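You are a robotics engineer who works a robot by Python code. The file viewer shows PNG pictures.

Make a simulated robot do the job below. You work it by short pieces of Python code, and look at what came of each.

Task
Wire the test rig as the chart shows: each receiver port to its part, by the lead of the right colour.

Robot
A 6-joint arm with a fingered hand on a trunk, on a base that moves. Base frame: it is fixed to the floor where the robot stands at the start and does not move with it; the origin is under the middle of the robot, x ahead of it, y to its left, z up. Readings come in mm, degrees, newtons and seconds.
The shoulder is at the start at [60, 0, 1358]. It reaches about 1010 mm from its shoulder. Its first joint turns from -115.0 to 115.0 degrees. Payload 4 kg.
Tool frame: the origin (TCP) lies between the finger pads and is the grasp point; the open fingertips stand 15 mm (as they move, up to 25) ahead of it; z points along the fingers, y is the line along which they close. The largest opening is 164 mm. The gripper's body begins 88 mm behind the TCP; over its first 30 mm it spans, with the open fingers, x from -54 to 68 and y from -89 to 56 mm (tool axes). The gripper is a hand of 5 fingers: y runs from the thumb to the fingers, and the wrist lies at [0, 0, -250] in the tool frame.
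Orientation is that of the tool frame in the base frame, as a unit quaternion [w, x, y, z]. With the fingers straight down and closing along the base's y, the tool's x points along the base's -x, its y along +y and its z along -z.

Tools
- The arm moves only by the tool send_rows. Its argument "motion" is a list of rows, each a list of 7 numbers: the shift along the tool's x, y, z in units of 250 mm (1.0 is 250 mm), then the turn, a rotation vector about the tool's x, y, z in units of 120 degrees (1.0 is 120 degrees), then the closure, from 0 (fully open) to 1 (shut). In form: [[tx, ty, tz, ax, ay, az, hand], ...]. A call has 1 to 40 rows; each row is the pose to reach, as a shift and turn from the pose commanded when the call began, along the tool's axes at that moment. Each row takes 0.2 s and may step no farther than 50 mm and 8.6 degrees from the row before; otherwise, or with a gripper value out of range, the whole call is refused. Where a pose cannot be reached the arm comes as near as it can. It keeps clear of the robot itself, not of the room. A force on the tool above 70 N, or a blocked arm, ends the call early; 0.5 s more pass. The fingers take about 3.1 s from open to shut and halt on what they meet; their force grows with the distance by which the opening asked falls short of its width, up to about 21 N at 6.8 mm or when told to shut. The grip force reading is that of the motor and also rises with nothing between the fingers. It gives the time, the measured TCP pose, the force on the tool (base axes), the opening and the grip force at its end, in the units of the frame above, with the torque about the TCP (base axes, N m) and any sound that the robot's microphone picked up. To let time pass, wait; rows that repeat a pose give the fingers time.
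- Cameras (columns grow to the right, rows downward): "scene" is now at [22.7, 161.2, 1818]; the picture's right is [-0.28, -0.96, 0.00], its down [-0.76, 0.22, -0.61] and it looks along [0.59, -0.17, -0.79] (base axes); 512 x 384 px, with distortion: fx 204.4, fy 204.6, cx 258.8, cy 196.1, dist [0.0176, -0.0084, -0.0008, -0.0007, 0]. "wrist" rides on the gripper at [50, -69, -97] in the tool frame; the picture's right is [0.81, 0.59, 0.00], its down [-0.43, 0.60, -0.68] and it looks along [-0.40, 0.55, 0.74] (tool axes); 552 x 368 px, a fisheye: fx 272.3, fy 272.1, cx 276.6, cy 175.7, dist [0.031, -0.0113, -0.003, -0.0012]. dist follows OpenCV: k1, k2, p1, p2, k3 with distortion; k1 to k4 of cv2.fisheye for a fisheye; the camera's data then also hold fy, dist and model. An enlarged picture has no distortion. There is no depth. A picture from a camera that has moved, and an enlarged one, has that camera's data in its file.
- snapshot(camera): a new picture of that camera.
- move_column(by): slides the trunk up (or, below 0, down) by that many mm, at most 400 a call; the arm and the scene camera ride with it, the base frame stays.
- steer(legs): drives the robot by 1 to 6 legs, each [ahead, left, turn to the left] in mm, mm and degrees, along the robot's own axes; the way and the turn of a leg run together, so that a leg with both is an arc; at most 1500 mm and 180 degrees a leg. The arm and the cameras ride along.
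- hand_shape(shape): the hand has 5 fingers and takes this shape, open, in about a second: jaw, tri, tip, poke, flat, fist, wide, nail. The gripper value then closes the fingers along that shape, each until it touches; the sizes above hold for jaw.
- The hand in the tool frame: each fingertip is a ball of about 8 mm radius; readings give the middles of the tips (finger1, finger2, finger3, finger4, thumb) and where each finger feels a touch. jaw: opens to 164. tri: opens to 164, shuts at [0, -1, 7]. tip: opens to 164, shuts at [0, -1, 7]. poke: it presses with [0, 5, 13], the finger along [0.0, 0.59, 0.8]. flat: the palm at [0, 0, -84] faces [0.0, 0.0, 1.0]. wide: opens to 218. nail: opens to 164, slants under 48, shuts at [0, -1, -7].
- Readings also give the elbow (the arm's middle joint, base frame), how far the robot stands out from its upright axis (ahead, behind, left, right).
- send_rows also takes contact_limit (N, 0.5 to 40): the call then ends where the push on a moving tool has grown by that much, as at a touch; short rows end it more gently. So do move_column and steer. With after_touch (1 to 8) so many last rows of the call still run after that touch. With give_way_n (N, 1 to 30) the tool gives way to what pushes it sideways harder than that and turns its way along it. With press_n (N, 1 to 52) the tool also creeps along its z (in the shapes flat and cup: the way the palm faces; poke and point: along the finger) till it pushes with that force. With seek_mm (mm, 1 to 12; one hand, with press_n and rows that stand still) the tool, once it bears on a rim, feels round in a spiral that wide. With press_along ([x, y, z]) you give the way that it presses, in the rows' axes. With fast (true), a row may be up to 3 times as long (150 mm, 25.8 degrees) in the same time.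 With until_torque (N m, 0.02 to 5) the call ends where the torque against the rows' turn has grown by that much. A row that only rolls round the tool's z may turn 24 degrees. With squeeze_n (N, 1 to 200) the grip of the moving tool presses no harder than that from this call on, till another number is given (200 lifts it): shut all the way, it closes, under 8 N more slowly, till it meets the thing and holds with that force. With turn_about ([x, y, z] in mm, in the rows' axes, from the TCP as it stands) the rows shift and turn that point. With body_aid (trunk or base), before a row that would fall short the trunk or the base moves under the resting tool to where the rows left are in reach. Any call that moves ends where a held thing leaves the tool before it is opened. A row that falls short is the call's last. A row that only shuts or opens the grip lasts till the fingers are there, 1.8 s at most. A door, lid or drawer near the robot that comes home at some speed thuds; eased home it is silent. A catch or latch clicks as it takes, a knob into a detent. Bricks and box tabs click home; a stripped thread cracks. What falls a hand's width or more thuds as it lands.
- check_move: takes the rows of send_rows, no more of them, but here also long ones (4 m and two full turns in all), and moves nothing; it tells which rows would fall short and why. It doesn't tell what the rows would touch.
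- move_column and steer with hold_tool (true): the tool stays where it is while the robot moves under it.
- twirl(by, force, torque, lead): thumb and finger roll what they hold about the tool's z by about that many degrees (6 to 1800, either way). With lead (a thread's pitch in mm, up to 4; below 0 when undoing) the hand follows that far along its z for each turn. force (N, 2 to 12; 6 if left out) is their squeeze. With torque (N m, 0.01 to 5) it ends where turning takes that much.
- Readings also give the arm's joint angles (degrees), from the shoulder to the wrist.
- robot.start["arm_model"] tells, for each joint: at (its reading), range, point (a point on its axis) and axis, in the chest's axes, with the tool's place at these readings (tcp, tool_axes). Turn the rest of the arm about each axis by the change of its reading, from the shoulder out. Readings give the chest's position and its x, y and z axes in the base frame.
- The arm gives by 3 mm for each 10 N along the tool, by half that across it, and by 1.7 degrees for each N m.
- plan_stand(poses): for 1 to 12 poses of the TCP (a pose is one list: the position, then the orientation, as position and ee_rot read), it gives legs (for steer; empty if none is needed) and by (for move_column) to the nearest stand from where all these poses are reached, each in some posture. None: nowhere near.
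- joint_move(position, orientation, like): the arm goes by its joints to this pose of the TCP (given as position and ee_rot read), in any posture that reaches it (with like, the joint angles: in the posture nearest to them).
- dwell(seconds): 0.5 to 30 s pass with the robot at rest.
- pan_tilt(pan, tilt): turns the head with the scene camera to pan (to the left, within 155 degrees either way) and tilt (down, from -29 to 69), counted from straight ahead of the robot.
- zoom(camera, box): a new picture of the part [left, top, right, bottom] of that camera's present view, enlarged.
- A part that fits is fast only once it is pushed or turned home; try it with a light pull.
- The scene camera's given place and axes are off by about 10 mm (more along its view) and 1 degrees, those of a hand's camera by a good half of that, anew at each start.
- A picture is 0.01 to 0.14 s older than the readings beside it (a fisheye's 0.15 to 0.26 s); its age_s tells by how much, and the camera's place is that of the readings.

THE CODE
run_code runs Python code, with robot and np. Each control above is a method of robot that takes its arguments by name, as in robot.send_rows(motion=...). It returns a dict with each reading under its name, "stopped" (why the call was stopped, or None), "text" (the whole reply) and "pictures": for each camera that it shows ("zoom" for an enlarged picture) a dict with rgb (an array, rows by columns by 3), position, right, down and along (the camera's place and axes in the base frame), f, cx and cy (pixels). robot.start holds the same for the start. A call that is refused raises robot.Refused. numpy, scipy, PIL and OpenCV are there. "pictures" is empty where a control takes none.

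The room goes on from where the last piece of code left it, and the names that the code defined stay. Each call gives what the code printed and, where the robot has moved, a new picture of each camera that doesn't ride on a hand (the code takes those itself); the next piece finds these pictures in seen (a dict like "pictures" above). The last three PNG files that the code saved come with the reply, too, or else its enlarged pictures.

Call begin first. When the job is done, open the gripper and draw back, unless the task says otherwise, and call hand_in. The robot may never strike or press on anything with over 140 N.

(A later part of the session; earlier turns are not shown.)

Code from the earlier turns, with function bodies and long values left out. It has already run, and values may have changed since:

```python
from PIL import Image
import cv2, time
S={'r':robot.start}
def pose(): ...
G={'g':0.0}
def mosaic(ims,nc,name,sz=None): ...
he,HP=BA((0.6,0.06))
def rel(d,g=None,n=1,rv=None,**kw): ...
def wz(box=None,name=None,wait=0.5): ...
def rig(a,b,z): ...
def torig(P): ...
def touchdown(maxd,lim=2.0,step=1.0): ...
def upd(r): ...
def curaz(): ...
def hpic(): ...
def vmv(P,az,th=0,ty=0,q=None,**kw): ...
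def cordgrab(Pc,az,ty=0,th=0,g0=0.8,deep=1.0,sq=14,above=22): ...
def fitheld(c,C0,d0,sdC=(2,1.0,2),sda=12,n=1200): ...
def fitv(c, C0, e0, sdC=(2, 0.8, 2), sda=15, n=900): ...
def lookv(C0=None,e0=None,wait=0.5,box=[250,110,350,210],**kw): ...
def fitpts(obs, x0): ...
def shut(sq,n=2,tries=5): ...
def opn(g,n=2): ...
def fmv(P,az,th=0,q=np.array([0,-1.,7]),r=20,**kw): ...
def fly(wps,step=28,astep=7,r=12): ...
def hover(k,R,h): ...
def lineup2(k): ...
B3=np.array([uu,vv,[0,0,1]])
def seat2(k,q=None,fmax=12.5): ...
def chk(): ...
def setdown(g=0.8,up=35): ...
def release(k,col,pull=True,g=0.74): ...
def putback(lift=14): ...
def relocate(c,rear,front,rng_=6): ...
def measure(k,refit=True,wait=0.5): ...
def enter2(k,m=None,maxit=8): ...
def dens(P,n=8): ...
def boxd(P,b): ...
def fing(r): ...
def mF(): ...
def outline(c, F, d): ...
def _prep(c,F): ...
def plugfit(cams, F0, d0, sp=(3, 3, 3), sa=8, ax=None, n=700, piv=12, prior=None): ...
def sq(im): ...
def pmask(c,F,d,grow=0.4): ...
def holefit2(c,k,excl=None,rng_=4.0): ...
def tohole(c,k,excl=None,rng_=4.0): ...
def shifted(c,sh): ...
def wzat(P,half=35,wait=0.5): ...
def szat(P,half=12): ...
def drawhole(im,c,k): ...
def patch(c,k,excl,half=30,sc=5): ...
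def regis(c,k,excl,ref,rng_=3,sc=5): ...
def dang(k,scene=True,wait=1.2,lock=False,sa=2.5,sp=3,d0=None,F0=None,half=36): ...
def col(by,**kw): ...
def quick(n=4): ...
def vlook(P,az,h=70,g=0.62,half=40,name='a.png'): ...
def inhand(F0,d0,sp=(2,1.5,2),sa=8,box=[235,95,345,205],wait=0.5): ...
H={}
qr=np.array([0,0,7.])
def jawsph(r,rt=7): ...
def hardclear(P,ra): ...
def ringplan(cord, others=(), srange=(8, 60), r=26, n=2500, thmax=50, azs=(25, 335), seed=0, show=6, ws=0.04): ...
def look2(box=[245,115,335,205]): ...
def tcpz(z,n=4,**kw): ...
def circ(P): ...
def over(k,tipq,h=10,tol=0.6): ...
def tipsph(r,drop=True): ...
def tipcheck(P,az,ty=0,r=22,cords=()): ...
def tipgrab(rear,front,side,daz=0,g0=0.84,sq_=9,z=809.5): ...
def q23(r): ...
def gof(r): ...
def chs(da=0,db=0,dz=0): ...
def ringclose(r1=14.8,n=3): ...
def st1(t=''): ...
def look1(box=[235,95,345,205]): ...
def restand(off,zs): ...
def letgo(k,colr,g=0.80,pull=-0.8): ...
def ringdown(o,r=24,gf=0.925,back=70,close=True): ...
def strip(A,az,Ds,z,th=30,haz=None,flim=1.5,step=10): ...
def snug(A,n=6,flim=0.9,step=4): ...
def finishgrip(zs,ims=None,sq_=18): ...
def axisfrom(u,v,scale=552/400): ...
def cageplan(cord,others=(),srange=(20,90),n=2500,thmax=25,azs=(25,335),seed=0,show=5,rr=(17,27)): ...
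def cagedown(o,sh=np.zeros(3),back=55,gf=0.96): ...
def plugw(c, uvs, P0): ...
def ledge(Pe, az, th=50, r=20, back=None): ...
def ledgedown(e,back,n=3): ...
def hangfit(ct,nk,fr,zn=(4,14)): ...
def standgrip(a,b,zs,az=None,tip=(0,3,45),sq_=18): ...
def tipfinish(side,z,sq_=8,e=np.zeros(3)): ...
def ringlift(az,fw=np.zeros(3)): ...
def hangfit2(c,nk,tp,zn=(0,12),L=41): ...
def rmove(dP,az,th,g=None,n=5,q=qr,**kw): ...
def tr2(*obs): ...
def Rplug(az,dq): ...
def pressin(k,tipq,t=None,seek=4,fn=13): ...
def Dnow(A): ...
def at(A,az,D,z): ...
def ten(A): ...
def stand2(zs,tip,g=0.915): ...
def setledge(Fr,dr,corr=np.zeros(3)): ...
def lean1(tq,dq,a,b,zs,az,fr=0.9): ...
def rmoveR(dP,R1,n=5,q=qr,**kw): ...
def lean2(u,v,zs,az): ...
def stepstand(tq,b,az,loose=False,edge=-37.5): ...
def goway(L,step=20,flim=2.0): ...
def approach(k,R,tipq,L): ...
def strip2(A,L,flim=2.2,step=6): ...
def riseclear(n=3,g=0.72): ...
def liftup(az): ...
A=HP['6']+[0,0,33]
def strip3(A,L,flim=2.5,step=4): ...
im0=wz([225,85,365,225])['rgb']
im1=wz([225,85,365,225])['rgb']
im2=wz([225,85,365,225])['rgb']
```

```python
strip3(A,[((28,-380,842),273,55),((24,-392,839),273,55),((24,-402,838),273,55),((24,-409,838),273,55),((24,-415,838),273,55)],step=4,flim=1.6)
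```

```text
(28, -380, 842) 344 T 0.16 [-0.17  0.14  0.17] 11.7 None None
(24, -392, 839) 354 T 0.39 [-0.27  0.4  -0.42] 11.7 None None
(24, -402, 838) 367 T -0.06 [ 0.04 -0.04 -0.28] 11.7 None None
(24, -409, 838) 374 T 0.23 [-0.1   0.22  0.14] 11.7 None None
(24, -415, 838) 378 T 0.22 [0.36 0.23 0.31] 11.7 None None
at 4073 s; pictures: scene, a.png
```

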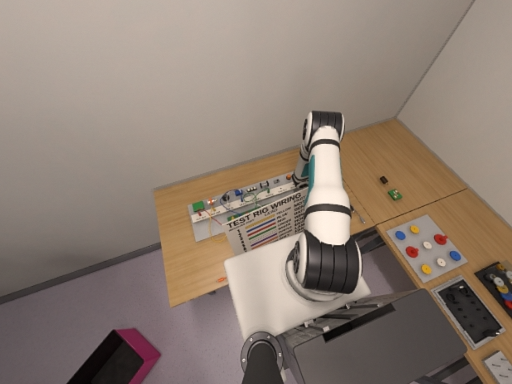

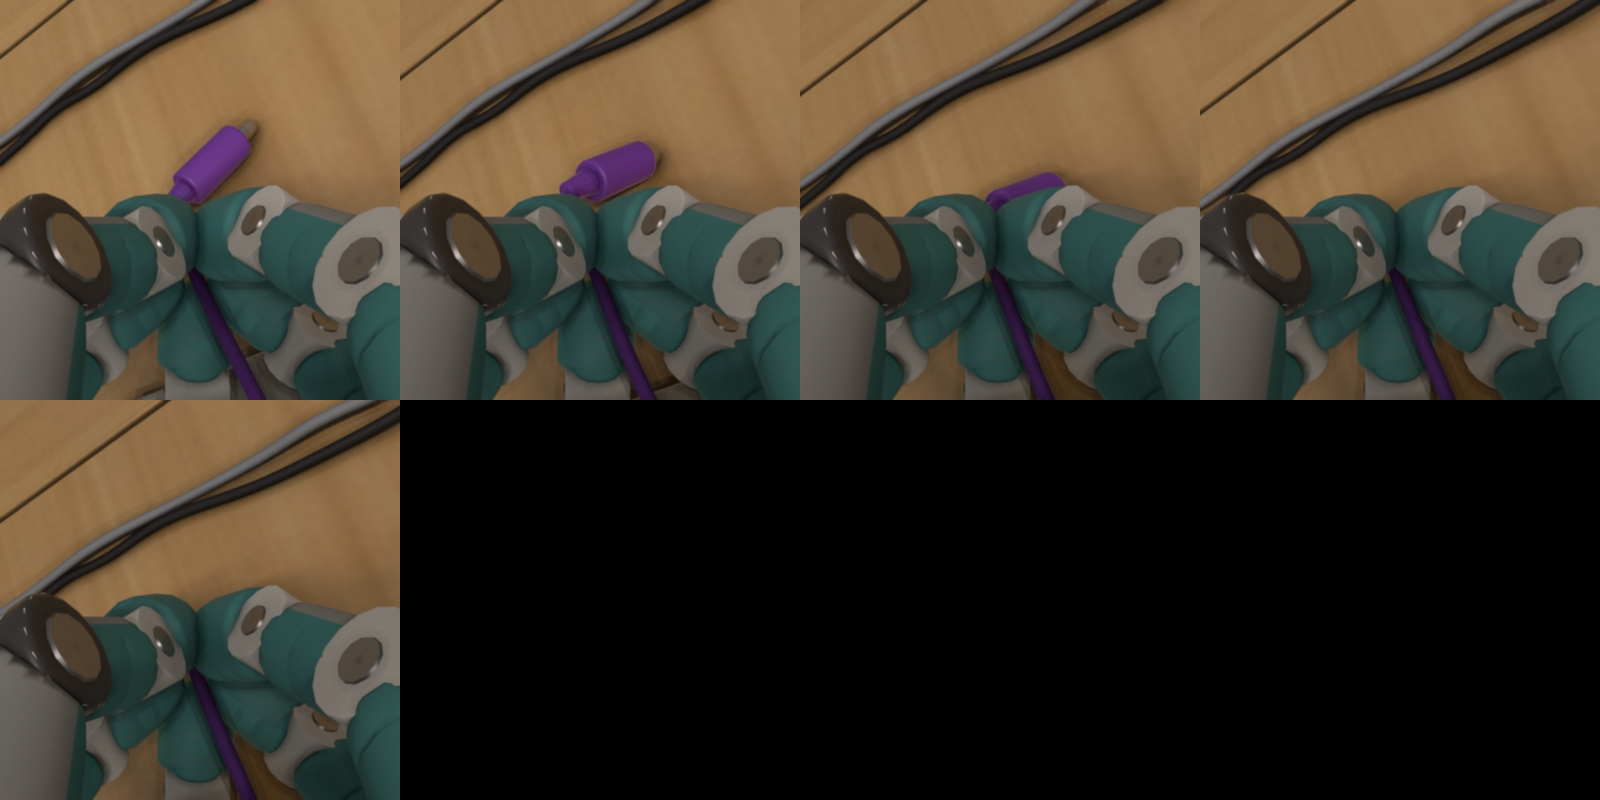

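```python
vmv(at(A,273.6,379,866),273,52,0,qr,step=5); ims=[wz([245,115,335,205])['rgb']]; ims+=snug(A,n=6,flim=1.2,step=4); mosaic(ims,4,'a.png',(400,400))
```

```text
t 4073.9 pos [767.7, -295.8, 849.8] F [0.3, 1.2, 0.0] gap 11.7 ff 2.8 J [26.3, 77.9, 0.0, 92.2, -113.9, 50.4, -11.2] STOP stopped in row 3: the held thing left the tool; the commanded pose is now the measured one
382 tension 0.65 11.6 2.3 None
385 tension 0.57 11.6 3.0 None
390 tension 1.83 11.6 3.3 [[4.1, -0.7, 5.4], [4.4, 4.0, 8.3], None, [-4.2, -1.2, 5.4], None]
at 4079 s; pictures: scene, a.png
```

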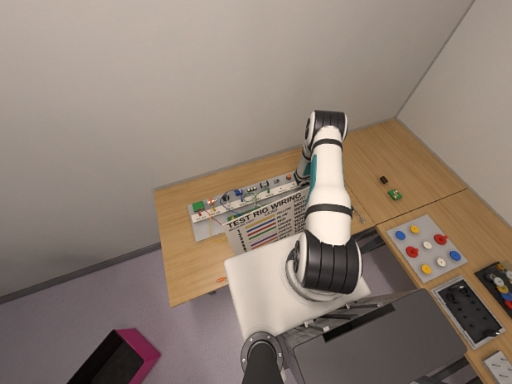

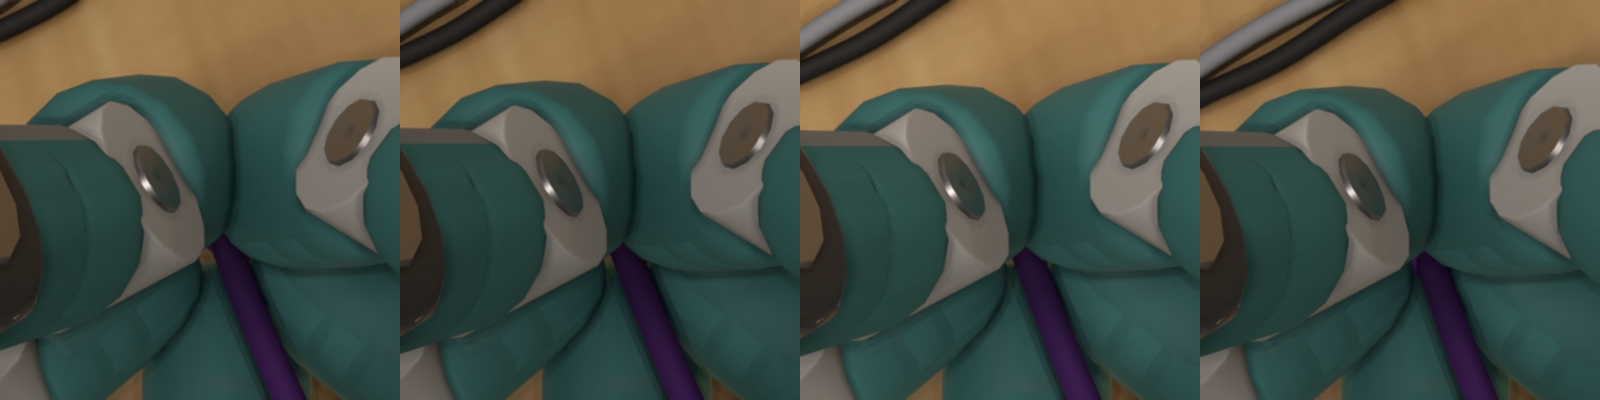

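```python
for tr in range(3):
    if not vmv(at(A,273.6,386,872),273,50,0,qr,step=5)['stopped']: break
print(round(Dnow(A)),ten(A)); ims=[wz([235,95,345,205])['rgb']]
upd(robot.send_rows(motion=[[0,0,0,0,0,0,0.925]]*2,squeeze_n=3)); G['g']=0.925; st1(); ims.append(wz([235,95,345,205])['rgb'])
ims+=snug(A,n=3,flim=0.8,step=3); mosaic(ims,len(ims),'a.png',(330,330))
```

```text
t 4079.6 pos [771.7, -308.5, 848.7] F [-0.4, 1.4, -0.5] gap 11.6 ff 3.1 J [27.5, 78.3, 0.0, 90.7, -114.1, 49.5, -12.6] STOP stopped in row 2: the held thing left the tool; the commanded pose is now the measured one
386 0.6385342329549921
 None 12.8 0.1 None [[8.0, 11.4, 5.7], [0.6, -13.7, 6.1]]
388 tension 0.64 13.8 0.1 None
391 tension 0.47 13.7 0.1 [None, [3.0, 7.0, 7.0], None, None, None]
394 tension 0.09 13.7 0.0 None
at 4089 s; pictures: scene, a.png
```

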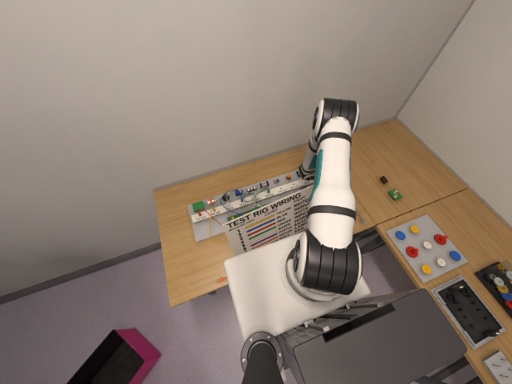

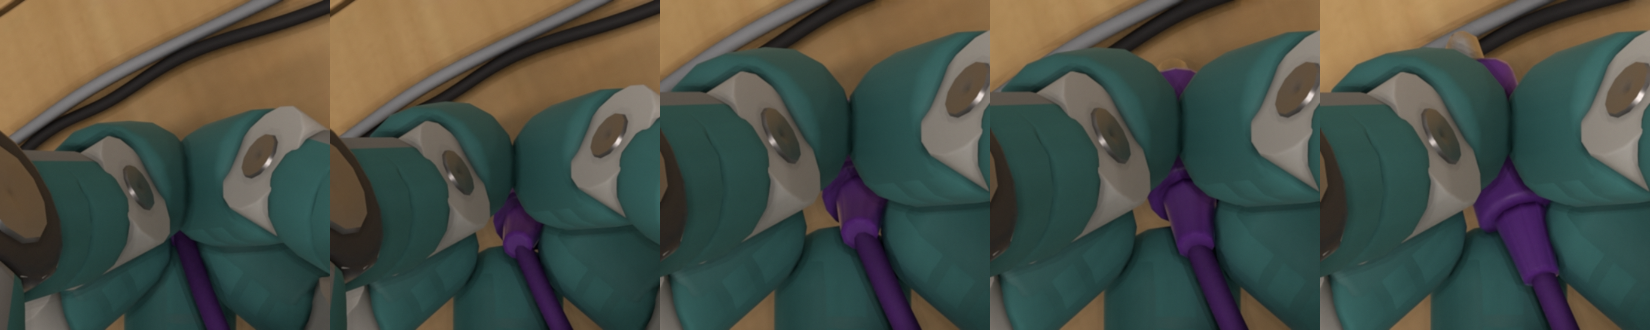

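```python
for D,z,th in [(384,876,42),(372,878,28),(362,876,12),(356,870,0)]:
    for tr in range(2):
        if not vmv(at(A,272,D,z),272,th,0,qr,step=6,astep=4)['stopped']: break
    print(D,round(ten(A),2))
c=wz([235,95,345,205],wait=1); Image.fromarray(c['rgb']).save('a.png'); print(torig(pose()[0]))
```

```text
384 -0.08
372 0.0
362 -0.42
356 -0.11
[  12.81 -392.46  880.  ]
at 4097 s; pictures: scene, a.png
```

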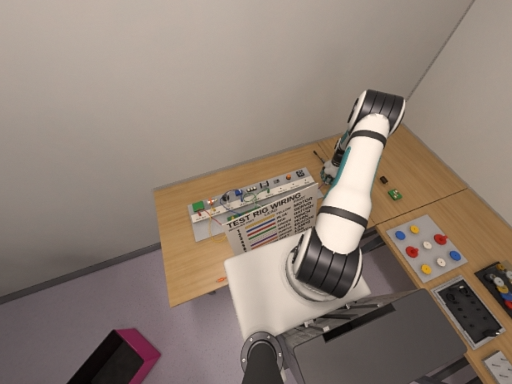

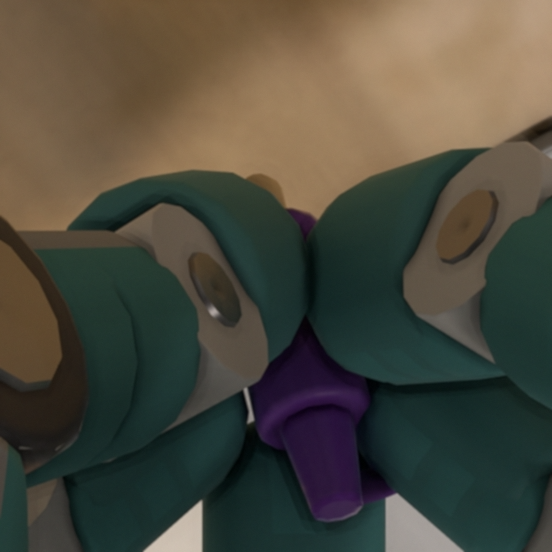

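```python
o_=hangfit2(c,(338,503),(263,192),zn=(-14,-6),L=39.5); tq=o_[2][1]+[0,0,2.5]; print(tq)
tcpz(803+tq[2]+5,6); tcpz(803+tq[2]-2.0,5); ims=[wz([245,115,335,205])['rgb']]; print(mF())
rel(pose()[1]@np.r_[tq[:2],0]*0.85,n=5); ims.append(wz([245,115,335,205])['rgb']); print(mF(),pose()[0][2]-803)
shut(18); rel([0,0,1.5]); s=touchdown(5,2.0); H['tipz']=pose()[0][2]-803; print(bool(s),H['tipz'],mF())
rel([0,0,14],n=4); c=wz([245,115,335,205]); H['c']=c; ims.append(c['rgb']); st1('held'); mosaic(ims,3,'a.png',(400,400))
```

```text
neck [  3.3  -0.2 -14. ] tip [  3.6 -11.2  23.9] d [ 0.01 -0.28  0.96] | world tip [   9.6 -404.   854.8] dir [-0.   -0.28 -0.96]
neck [  2.3   1.6 -12. ] tip [  3.  -10.3  25.7] d [ 0.02 -0.3   0.95] | world tip [  10.2 -403.   853.1] dir [-0.01 -0.3  -0.95]
neck [  1.2   3.5 -10. ] tip [ 2.4 -9.4 27.3] d [ 0.03 -0.33  0.95] | world tip [  10.7 -402.1  851.4] dir [-0.02 -0.33 -0.95]
neck [ 0.2  5.3 -8. ] tip [ 1.9 -8.5 29. ] d [ 0.04 -0.35  0.94] | world tip [  11.3 -401.2  849.8] dir [-0.03 -0.35 -0.94]
neck [-0.8  7.2 -6. ] tip [ 1.3 -7.6 30.6] d [ 0.05 -0.37  0.93] | world tip [  11.8 -400.3  848.2] dir [-0.04 -0.37 -0.93]
[ 2.43 -9.36 29.84]
[ 0.32 -0.1   0.38]
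[0.02 0.22 0.13] 27.299999999999955
shut gap 7.2 ff 17.5 f2 [7.  8.9 5.6] f3 [-6.3  8.8  6.1]
[[6.6, -1.7, 7.4], [3.0, 5.7, 7.0], [-4.1, 5.3, 6.6], [-5.2, -1.3, 5.9], [0.1, -6.3, 5.9]] [0.6  0.38 0.  ]
True 26.100000000000023 [-0.1   0.16  0.61]
held None 7.2 18.3 [[5.9, -2.1, 7.5], [3.9, 4.9, 6.7], [-4.1, 4.5, 6.1], [-5.1, -1.6, 5.6], [-0.5, -6.3, 6.5]] [[7.0, 8.9, 5.6], [0.0, -11.3, 5.9]]
at 4108 s; pictures: scene, a.png
```

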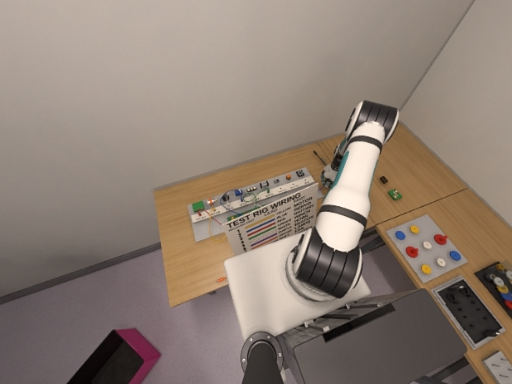

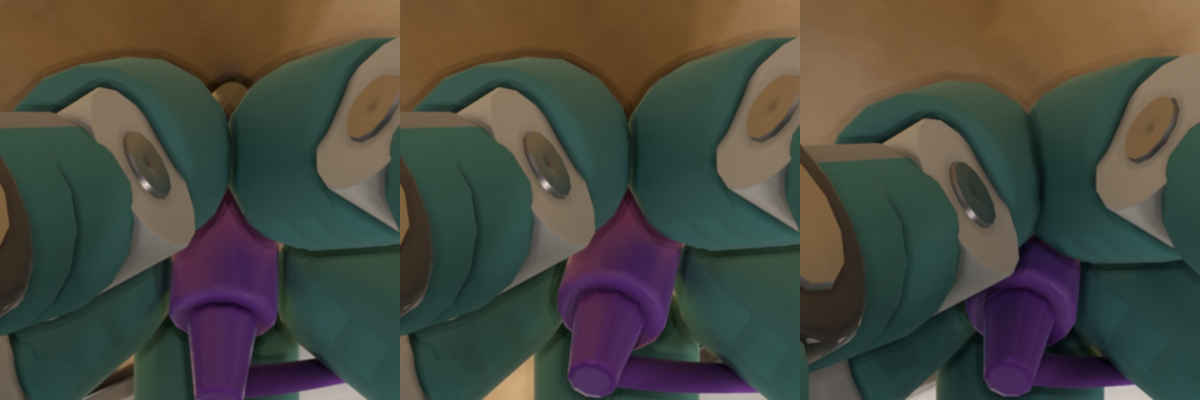

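```python
import inspect
s=robot.snapshot(camera='scene')['pictures']['scene']; w=robot.snapshot(camera='wrist')['pictures']['wrist']
from PIL import Image
Image.fromarray(s['rgb']).resize((1024,768),Image.LANCZOS).save('s.png'); Image.fromarray(w['rgb']).resize((1104,736),Image.LANCZOS).save('w.png')
c=wz([245,115,335,205]); Image.fromarray(c['rgb']).save('c.png'); print(c['rgb'].shape, torig(pose()[0]))
```

```text
(552, 552, 3) [  12.57 -402.55  843.3 ]
at 4108 s; pictures: scene, s.png, w.png, c.png
```

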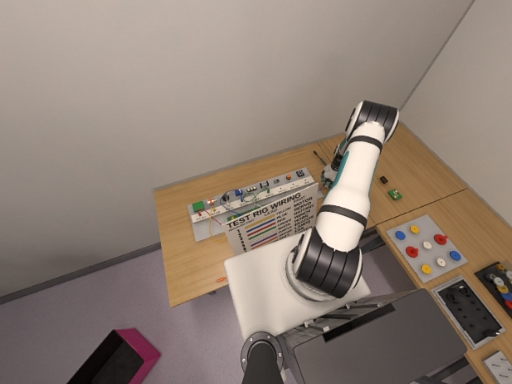

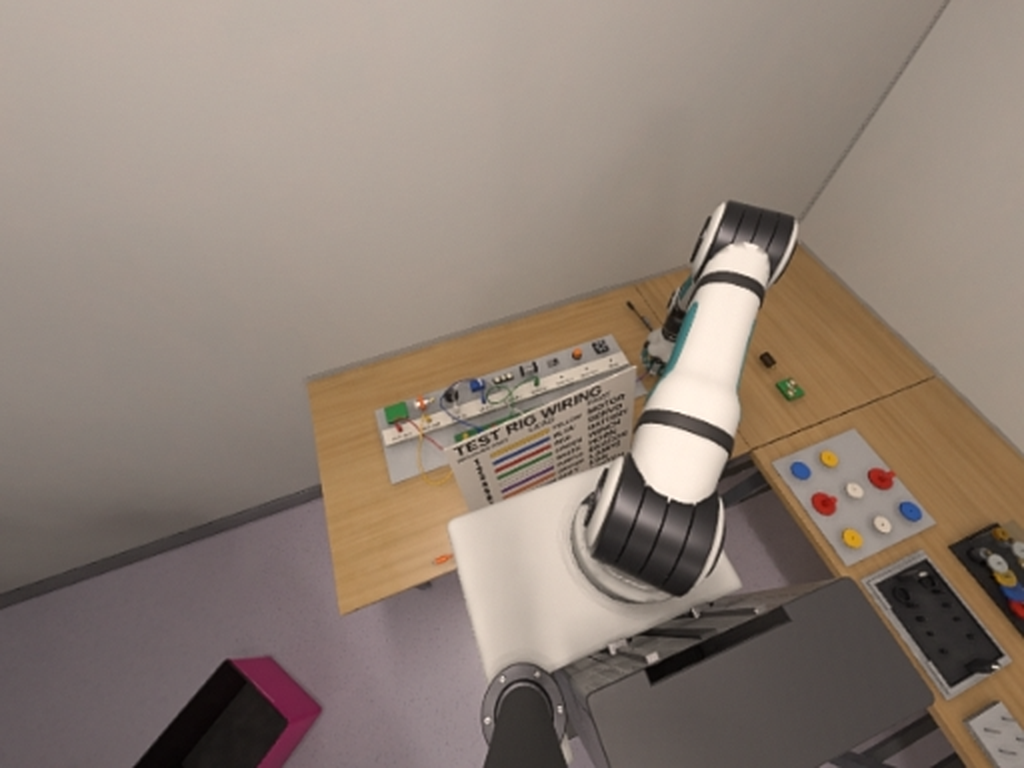

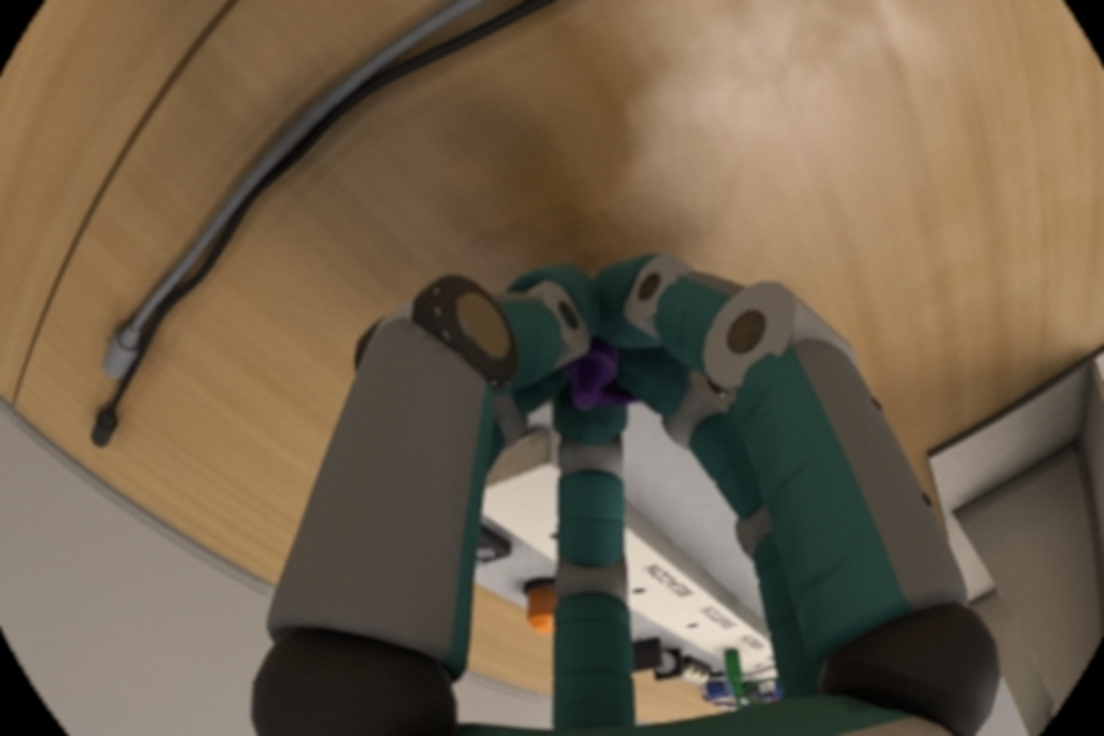

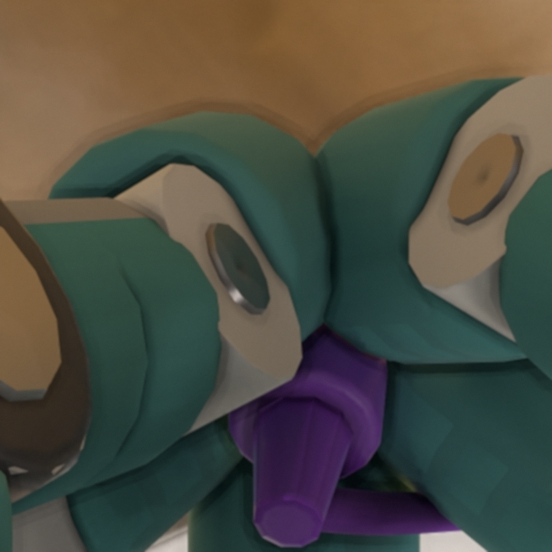

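```python
tipq,dq=axisfrom(208,376); A=HP['6']+[0,0,33]; print(Dnow(A),mF(),ten(A),curaz())
print(qr)
c=szat(rig(0,-200,820),45)
```

```text
neck [ -1.3  -2.5 -15.9] ring [ 0.5 -0.1  6.7] tip [ 2.   1.9 26.1] tilt 7.8
365.42301782940103 [-0.    0.04  0.28] 0.058389697373146095 271.9973560162714
[0. 0. 7.]
at 4108 s; pictures: b.png
```

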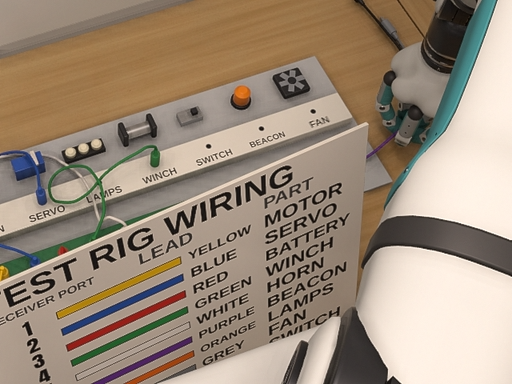

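```python
R=pose()[1]; tcpz(803+H['tipz']+0.2,5); print(mF()); c00=wz([245,115,335,205])
opn(0.912); c0=wz([245,115,335,205]); print(mF(),S['r'].get('touch'))
rel(R@np.r_[1.6,1.5,0],n=3); tcpz(803+32.5,3); c1=wz([245,115,335,205]); print(mF(),S['r'].get('touch'),pose()[0][2]-803)
mosaic([c00['rgb'],c0['rgb'],c1['rgb']],3,'a.png',(400,400))
```

```text
[-0.1   0.07  1.6 ]
[ 0.02  0.09 -0.3 ] None
[-0.26 -0.24 -0.39] None 33.39999999999998
at 4115 s; pictures: scene, a.png
```

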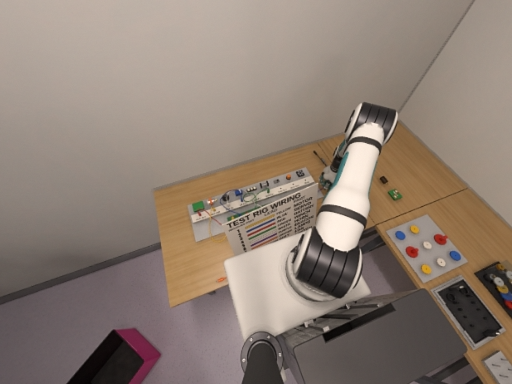

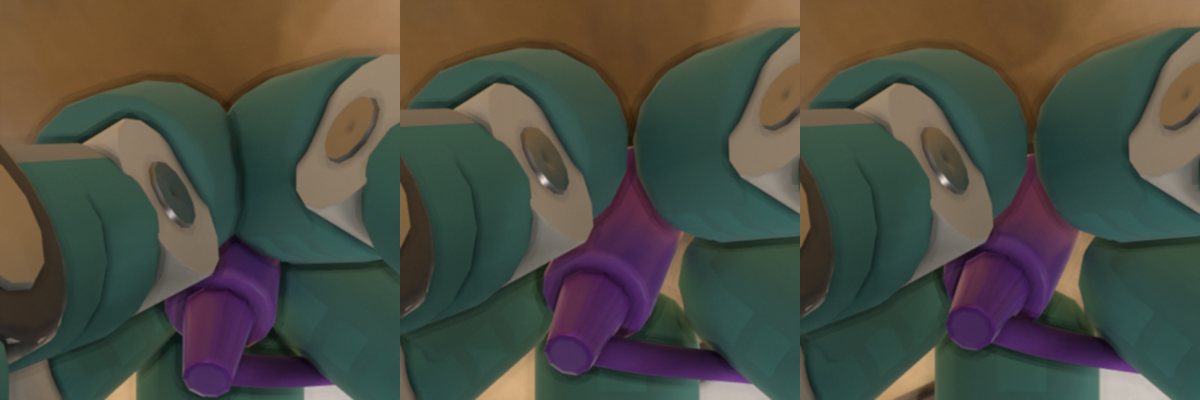

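```python
H['tipz']=pose()[0][2]-803; shut(18); H['tipz']=pose()[0][2]-803; rel([0,0,14],n=4); c=wz([245,115,335,205]); H['c']=c; st1('held'); print(H['tipz'],mF()); mosaic([c['rgb']],1,'a.png',(800,800))
```

```text
shut gap 5.6 ff 12.5 f2 [ 7.2 10.6  7. ] f3 [-8.3 11.2  7.4]
[[5.3, -0.4, 6.4], [2.5, 6.3, 7.7], [-3.6, 7.2, 8.1], [-7.0, -1.9, 5.4], [-1.0, -4.8, 5.3]] [-0.67 -0.67  0.3 ]
held None 4.1 12.9 [[4.6, -1.6, 7.1], [2.5, 5.8, 8.6], [-4.3, 7.1, 9.1], [-6.6, -1.4, 6.9], [0.1, -5.2, 6.6]] [[7.2, 8.8, 6.8], [0.6, -9.7, 6.1]]
33.5 [-0.03  0.01  0.05]
at 4117 s; pictures: scene, a.png
```

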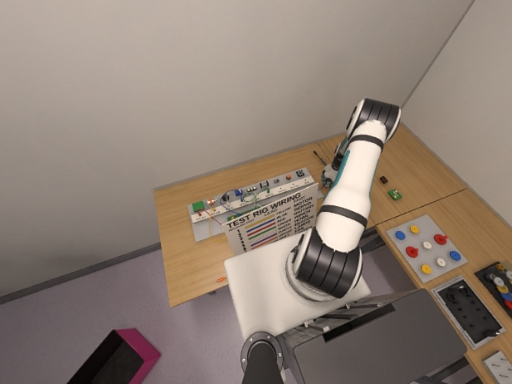

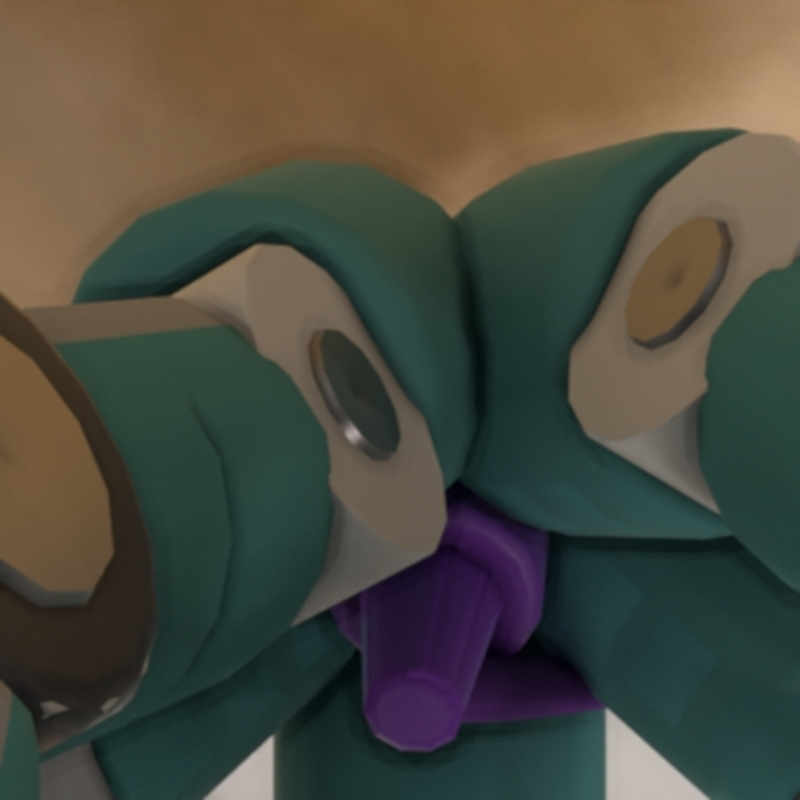

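```python
tipq,dq=axisfrom(206,356)
print(torig(pose()[0]),Dnow(A))
print(S['r'].get('joints') or S['r'].keys())
```

```text
neck [-4.   1.5 -8.5] ring [-0.7  0.9  6.7] tip [ 3.1  0.2 33.5] tilt 12.3
[   9.06 -400.83  850.  ] 363.25053814652614
dict_keys(['stopped', 'text', 't', 'position', 'ee_rot', 'wrist_force', 'mean force', 'torque', 'finger_gap', 'finger_force', 'shape', 'fingertips', 'touch', 'joint angles', 'elbow', 'trunk travel left (down, up)', 'robot x, y, heading', 'stands out', 'chest position', 'chest axes', 'head pan, tilt', 'pictures'])
at 4117 s; pictures: none, as the robot has not moved
```

```python
S['heard']=None
L=[((12,-385,900),272),(tuple(torig(at(A,-72,340,950))),272),(tuple(torig(at(A,-56,332,960))),265),(tuple(torig(at(A,-44,318,960))),245)]
goway(L)
c=szat(rig(100,-170,850),45); w=wz([0,0,551,367],wait=0); mosaic([c['rgb'],w['rgb']],2,'a.png',(768,576))
```

```text
(12, -385, 900) 272 [ 0.13 -0.43  0.05] 12.8 None None
(np.float64(101.33999869241576), np.float64(-349.544341847579), np.float64(950.0)) 272 [-0.31  0.12 -0.36] 12.9 None None
(np.float64(176.94142340609943), np.float64(-300.1769708777917), np.float64(960.0)) 265 [-0.51  0.01 -0.52] 12.6 None None
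(np.float64(216.98198085997828), np.float64(-247.4519476308355), np.float64(960.0)) 245 [-0.29 -0.26 -0.19] 12.6 None None
at 4125 s; pictures: scene, b.png, a.png
```

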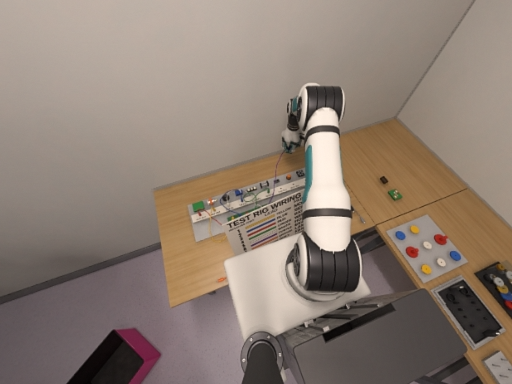

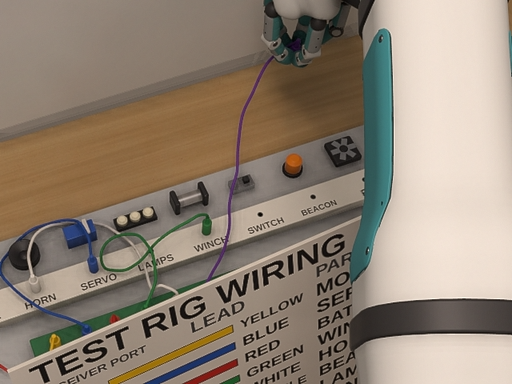

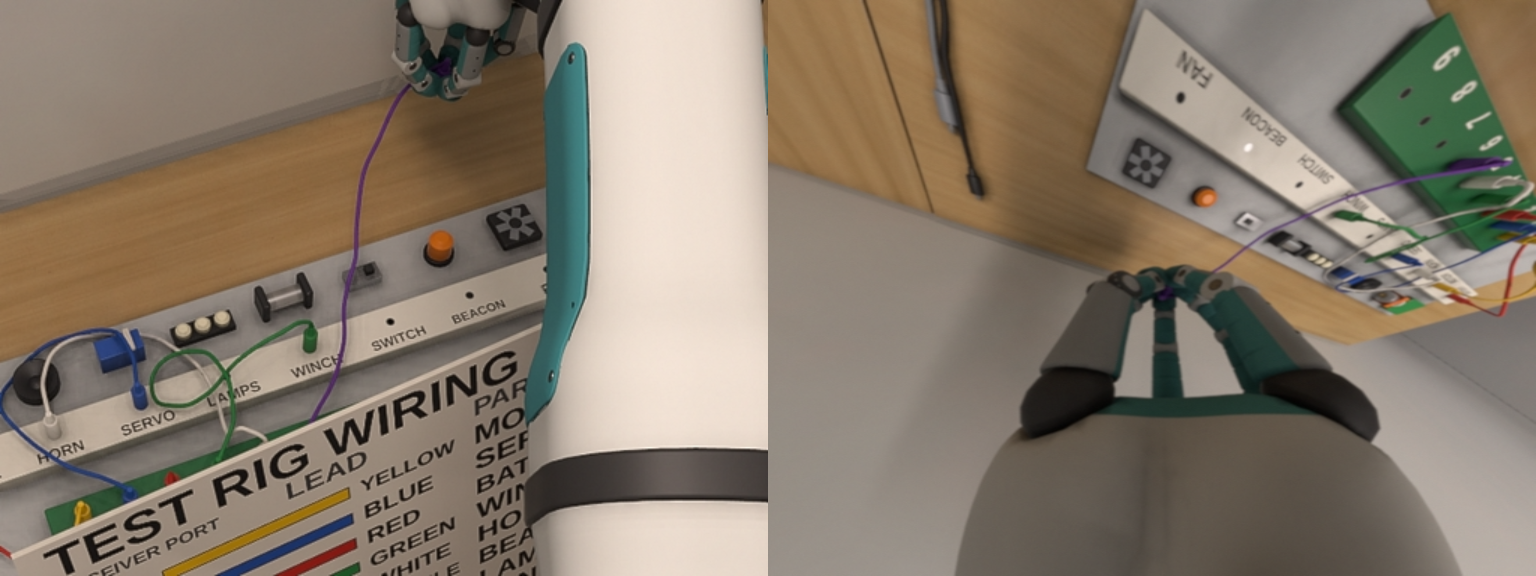

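```python
goway([((200,-245,930),215),((150,-238,905),190)])
c=szat(rig(100,-170,850),45); w=wz([0,0,551,367],wait=0)
goway([((100,-230,895),178)])
c2=szat(rig(100,-170,850),45); w2=wz([0,0,551,367],wait=0); mosaic([c['rgb'],w['rgb'],c2['rgb'],w2['rgb']],2,'a.png',(768,576))
```

```text
(200, -245, 930) 215 [0.08 0.01 0.15] 12.3 None None
(150, -238, 905) 190 [-0.13  0.01  0.09] 12.2 None None
(100, -230, 895) 178 [ 0.07 -0.14  0.14] 13.0 None None
at 4131 s; pictures: scene, b.png, a.png
```

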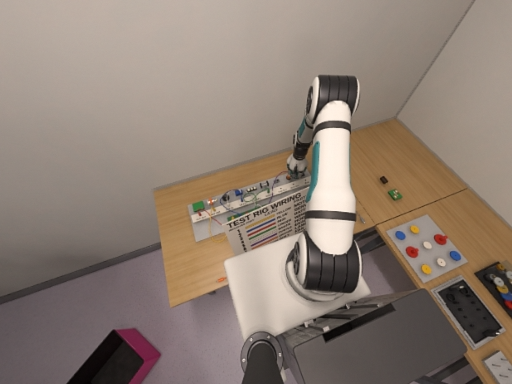

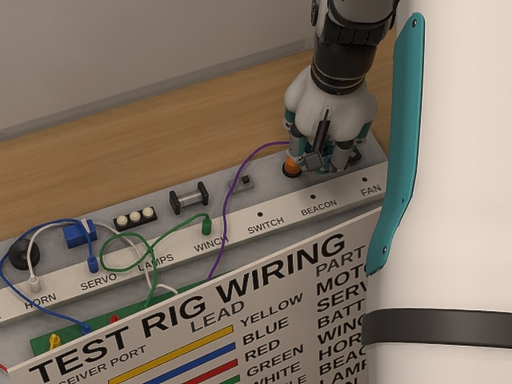

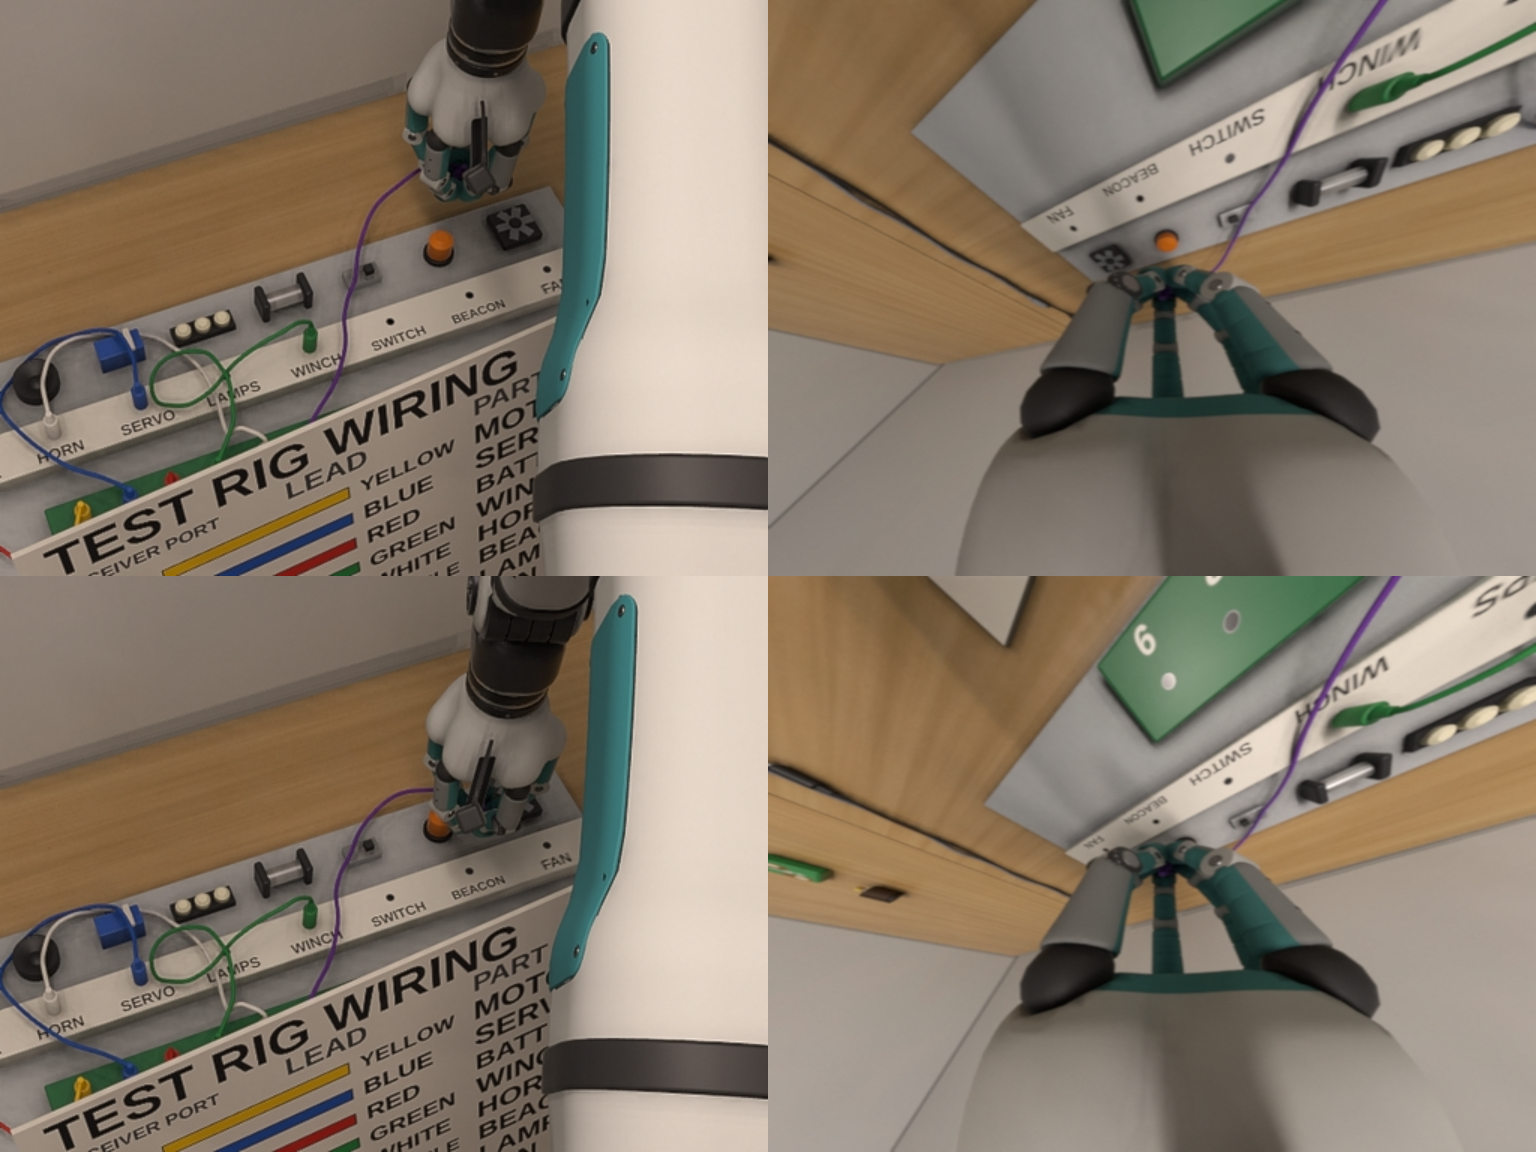

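```python
c=wz([245,115,335,205]); H['c']=c; Image.fromarray(cv2.resize(c['rgb'],(400,400))).save('c.png')
t=approach('BEACON',Rplug(178,dq),tipq,[(88,-228,860),(86,-228,842)])
c=szat(HP['BEACON']+[0,0,10],12)
```

```text
(88, -228, 860) [ 0.23 -0.   -0.26] None
(86, -228, 842) [-0.02 -0.03 -0.1 ] None
tip [-0.3 -2.2 14.6] hole 67
tip [-0.3  0.3 13.6] hole 63
at 4136 s; pictures: scene, c.png, a.png, b.png
```

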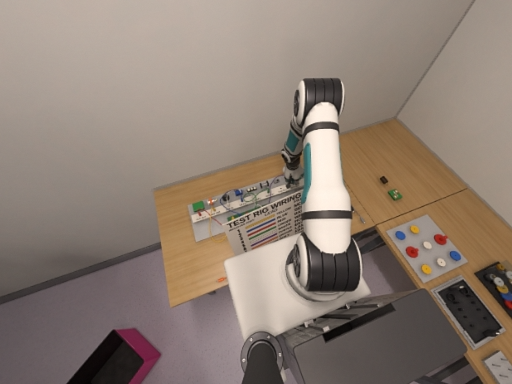

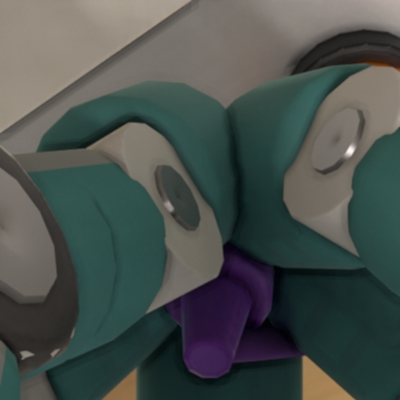

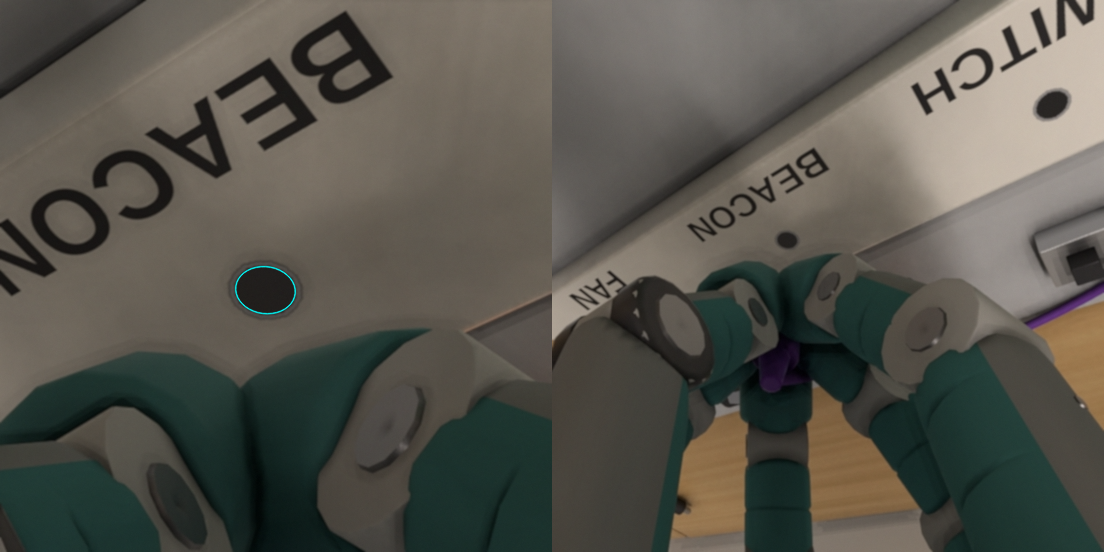

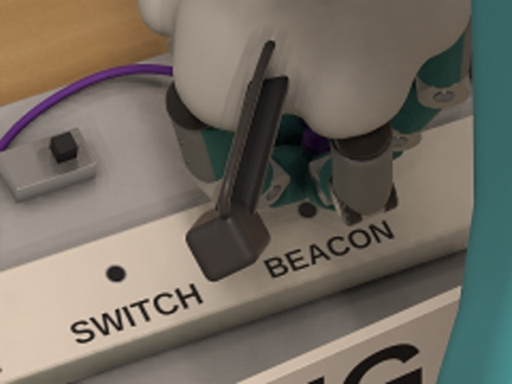

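```python
ok=pressin('BEACON',tipq,t); print(ok); c=wz([190,30,430,270],'a.png')
```

```text
touch at depth 3.8 [-0.07  1.35  4.56]
None depth 7.5 [-0.86  0.71 -3.7 ] [0.07 0.09 5.28] None 4.1 18.0
False
at 4160 s; pictures: scene, a.png
```

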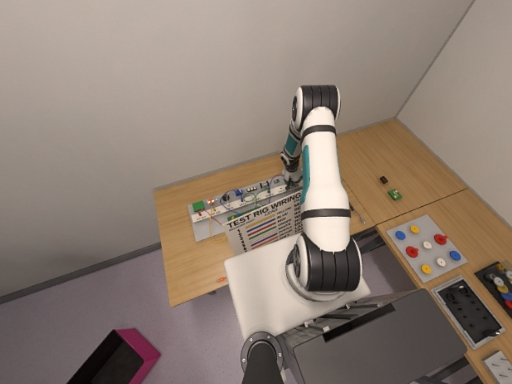

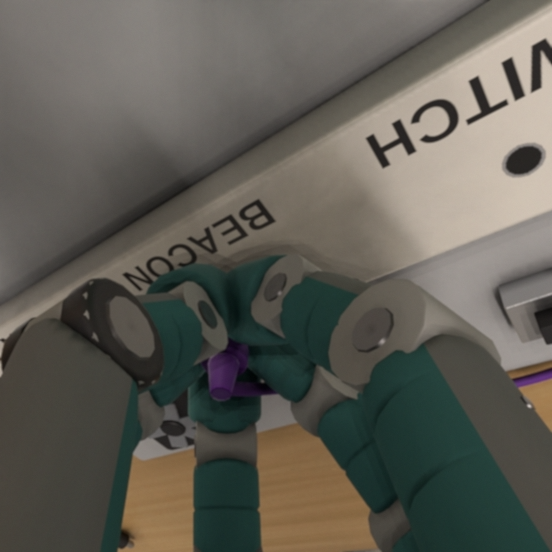

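```python
print(LAST['text'][:600] if 'LAST' in globals() else '')
c0=wz([245,115,335,205]); 
for i in range(5):
    rel([0,0,1.2],n=2); print(round(pose()[0][2],1),mF())
c1=wz([245,115,335,205]); s=szat(HP['BEACON']+[0,0,10],8)
mosaic([c0['rgb'],c1['rgb'],s['rgb']],3,'a.png',(400,400))
```

```text
850.9 [-0.84  3.01  2.78]
851.0 [-0.63  2.85  0.49]
851.3 [ 0.44  2.78 -3.12]
852.3 [-0.06  2.79 -1.74]
855.1 [ 0.18 -0.04  0.04]
at 4167 s; pictures: scene, b.png, a.png
```

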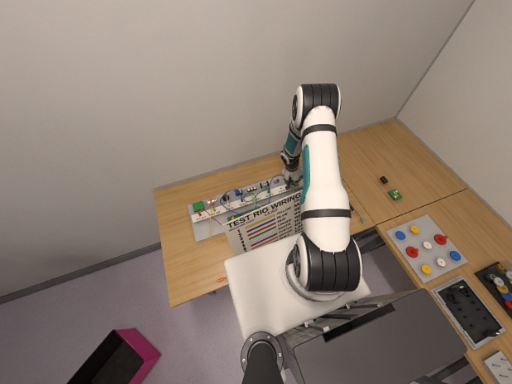

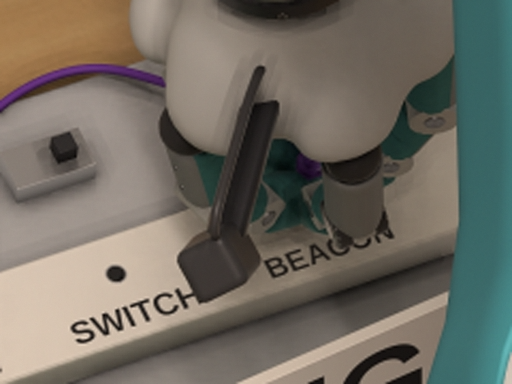

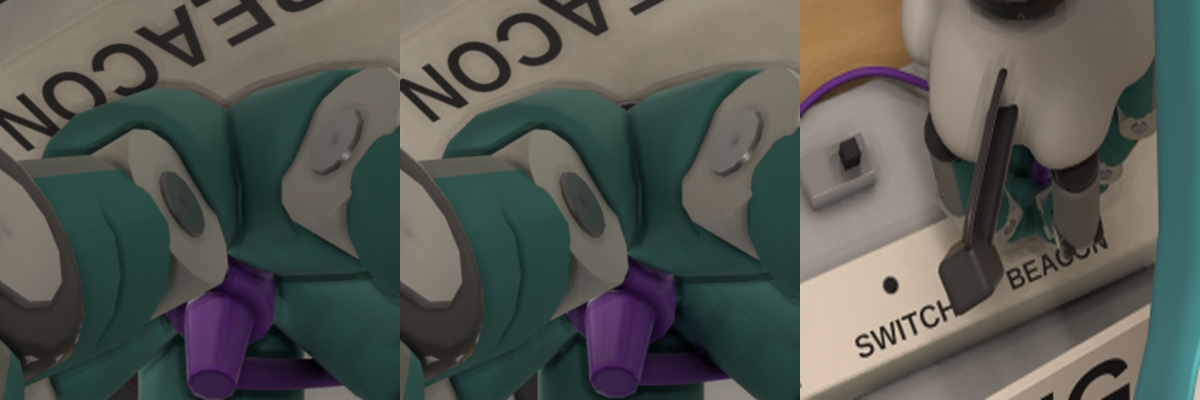

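```python
rel([0,0,6],n=3); rel(B3.T@np.array([0,12,0.]),n=3); print(mF())
for i in range(14):
    rel([0,0,-1.0],n=1); f=mF(); print(round(pose()[0][2]-825.8,1),f)
    if f[2]>1.2: break
zt=pose()[0][2]-825.8
rel([0,0,14],n=4); c=wz([245,115,335,205]); H['c']=c; mosaic([c['rgb']],1,'a.png',(800,800)); st1()
```

```text
[ 0.26 -0.11 -0.17]
34.1 [ 0.16 -0.11  0.11]
34.3 [-0.14  0.25 -0.09]
33.6 [ 0.49  0.24 -0.34]
30.7 [-0.18  0.13 -0.45]
31.3 [ 0.29 -0.09 -0.28]
29.4 [ 0.39  0.09 -0.25]
29.2 [-0.31 -0.18  1.9 ]
 None 4.2 18.9 [[4.4, -0.8, 6.2], [3.9, 5.1, 7.6], [-4.6, 7.0, 6.9], [-6.6, -1.3, 7.9], [-0.6, -5.8, 5.7]] [[8.1, 7.9, 7.0], [0.4, -9.5, 6.6]]
at 4178 s; pictures: scene, a.png
```

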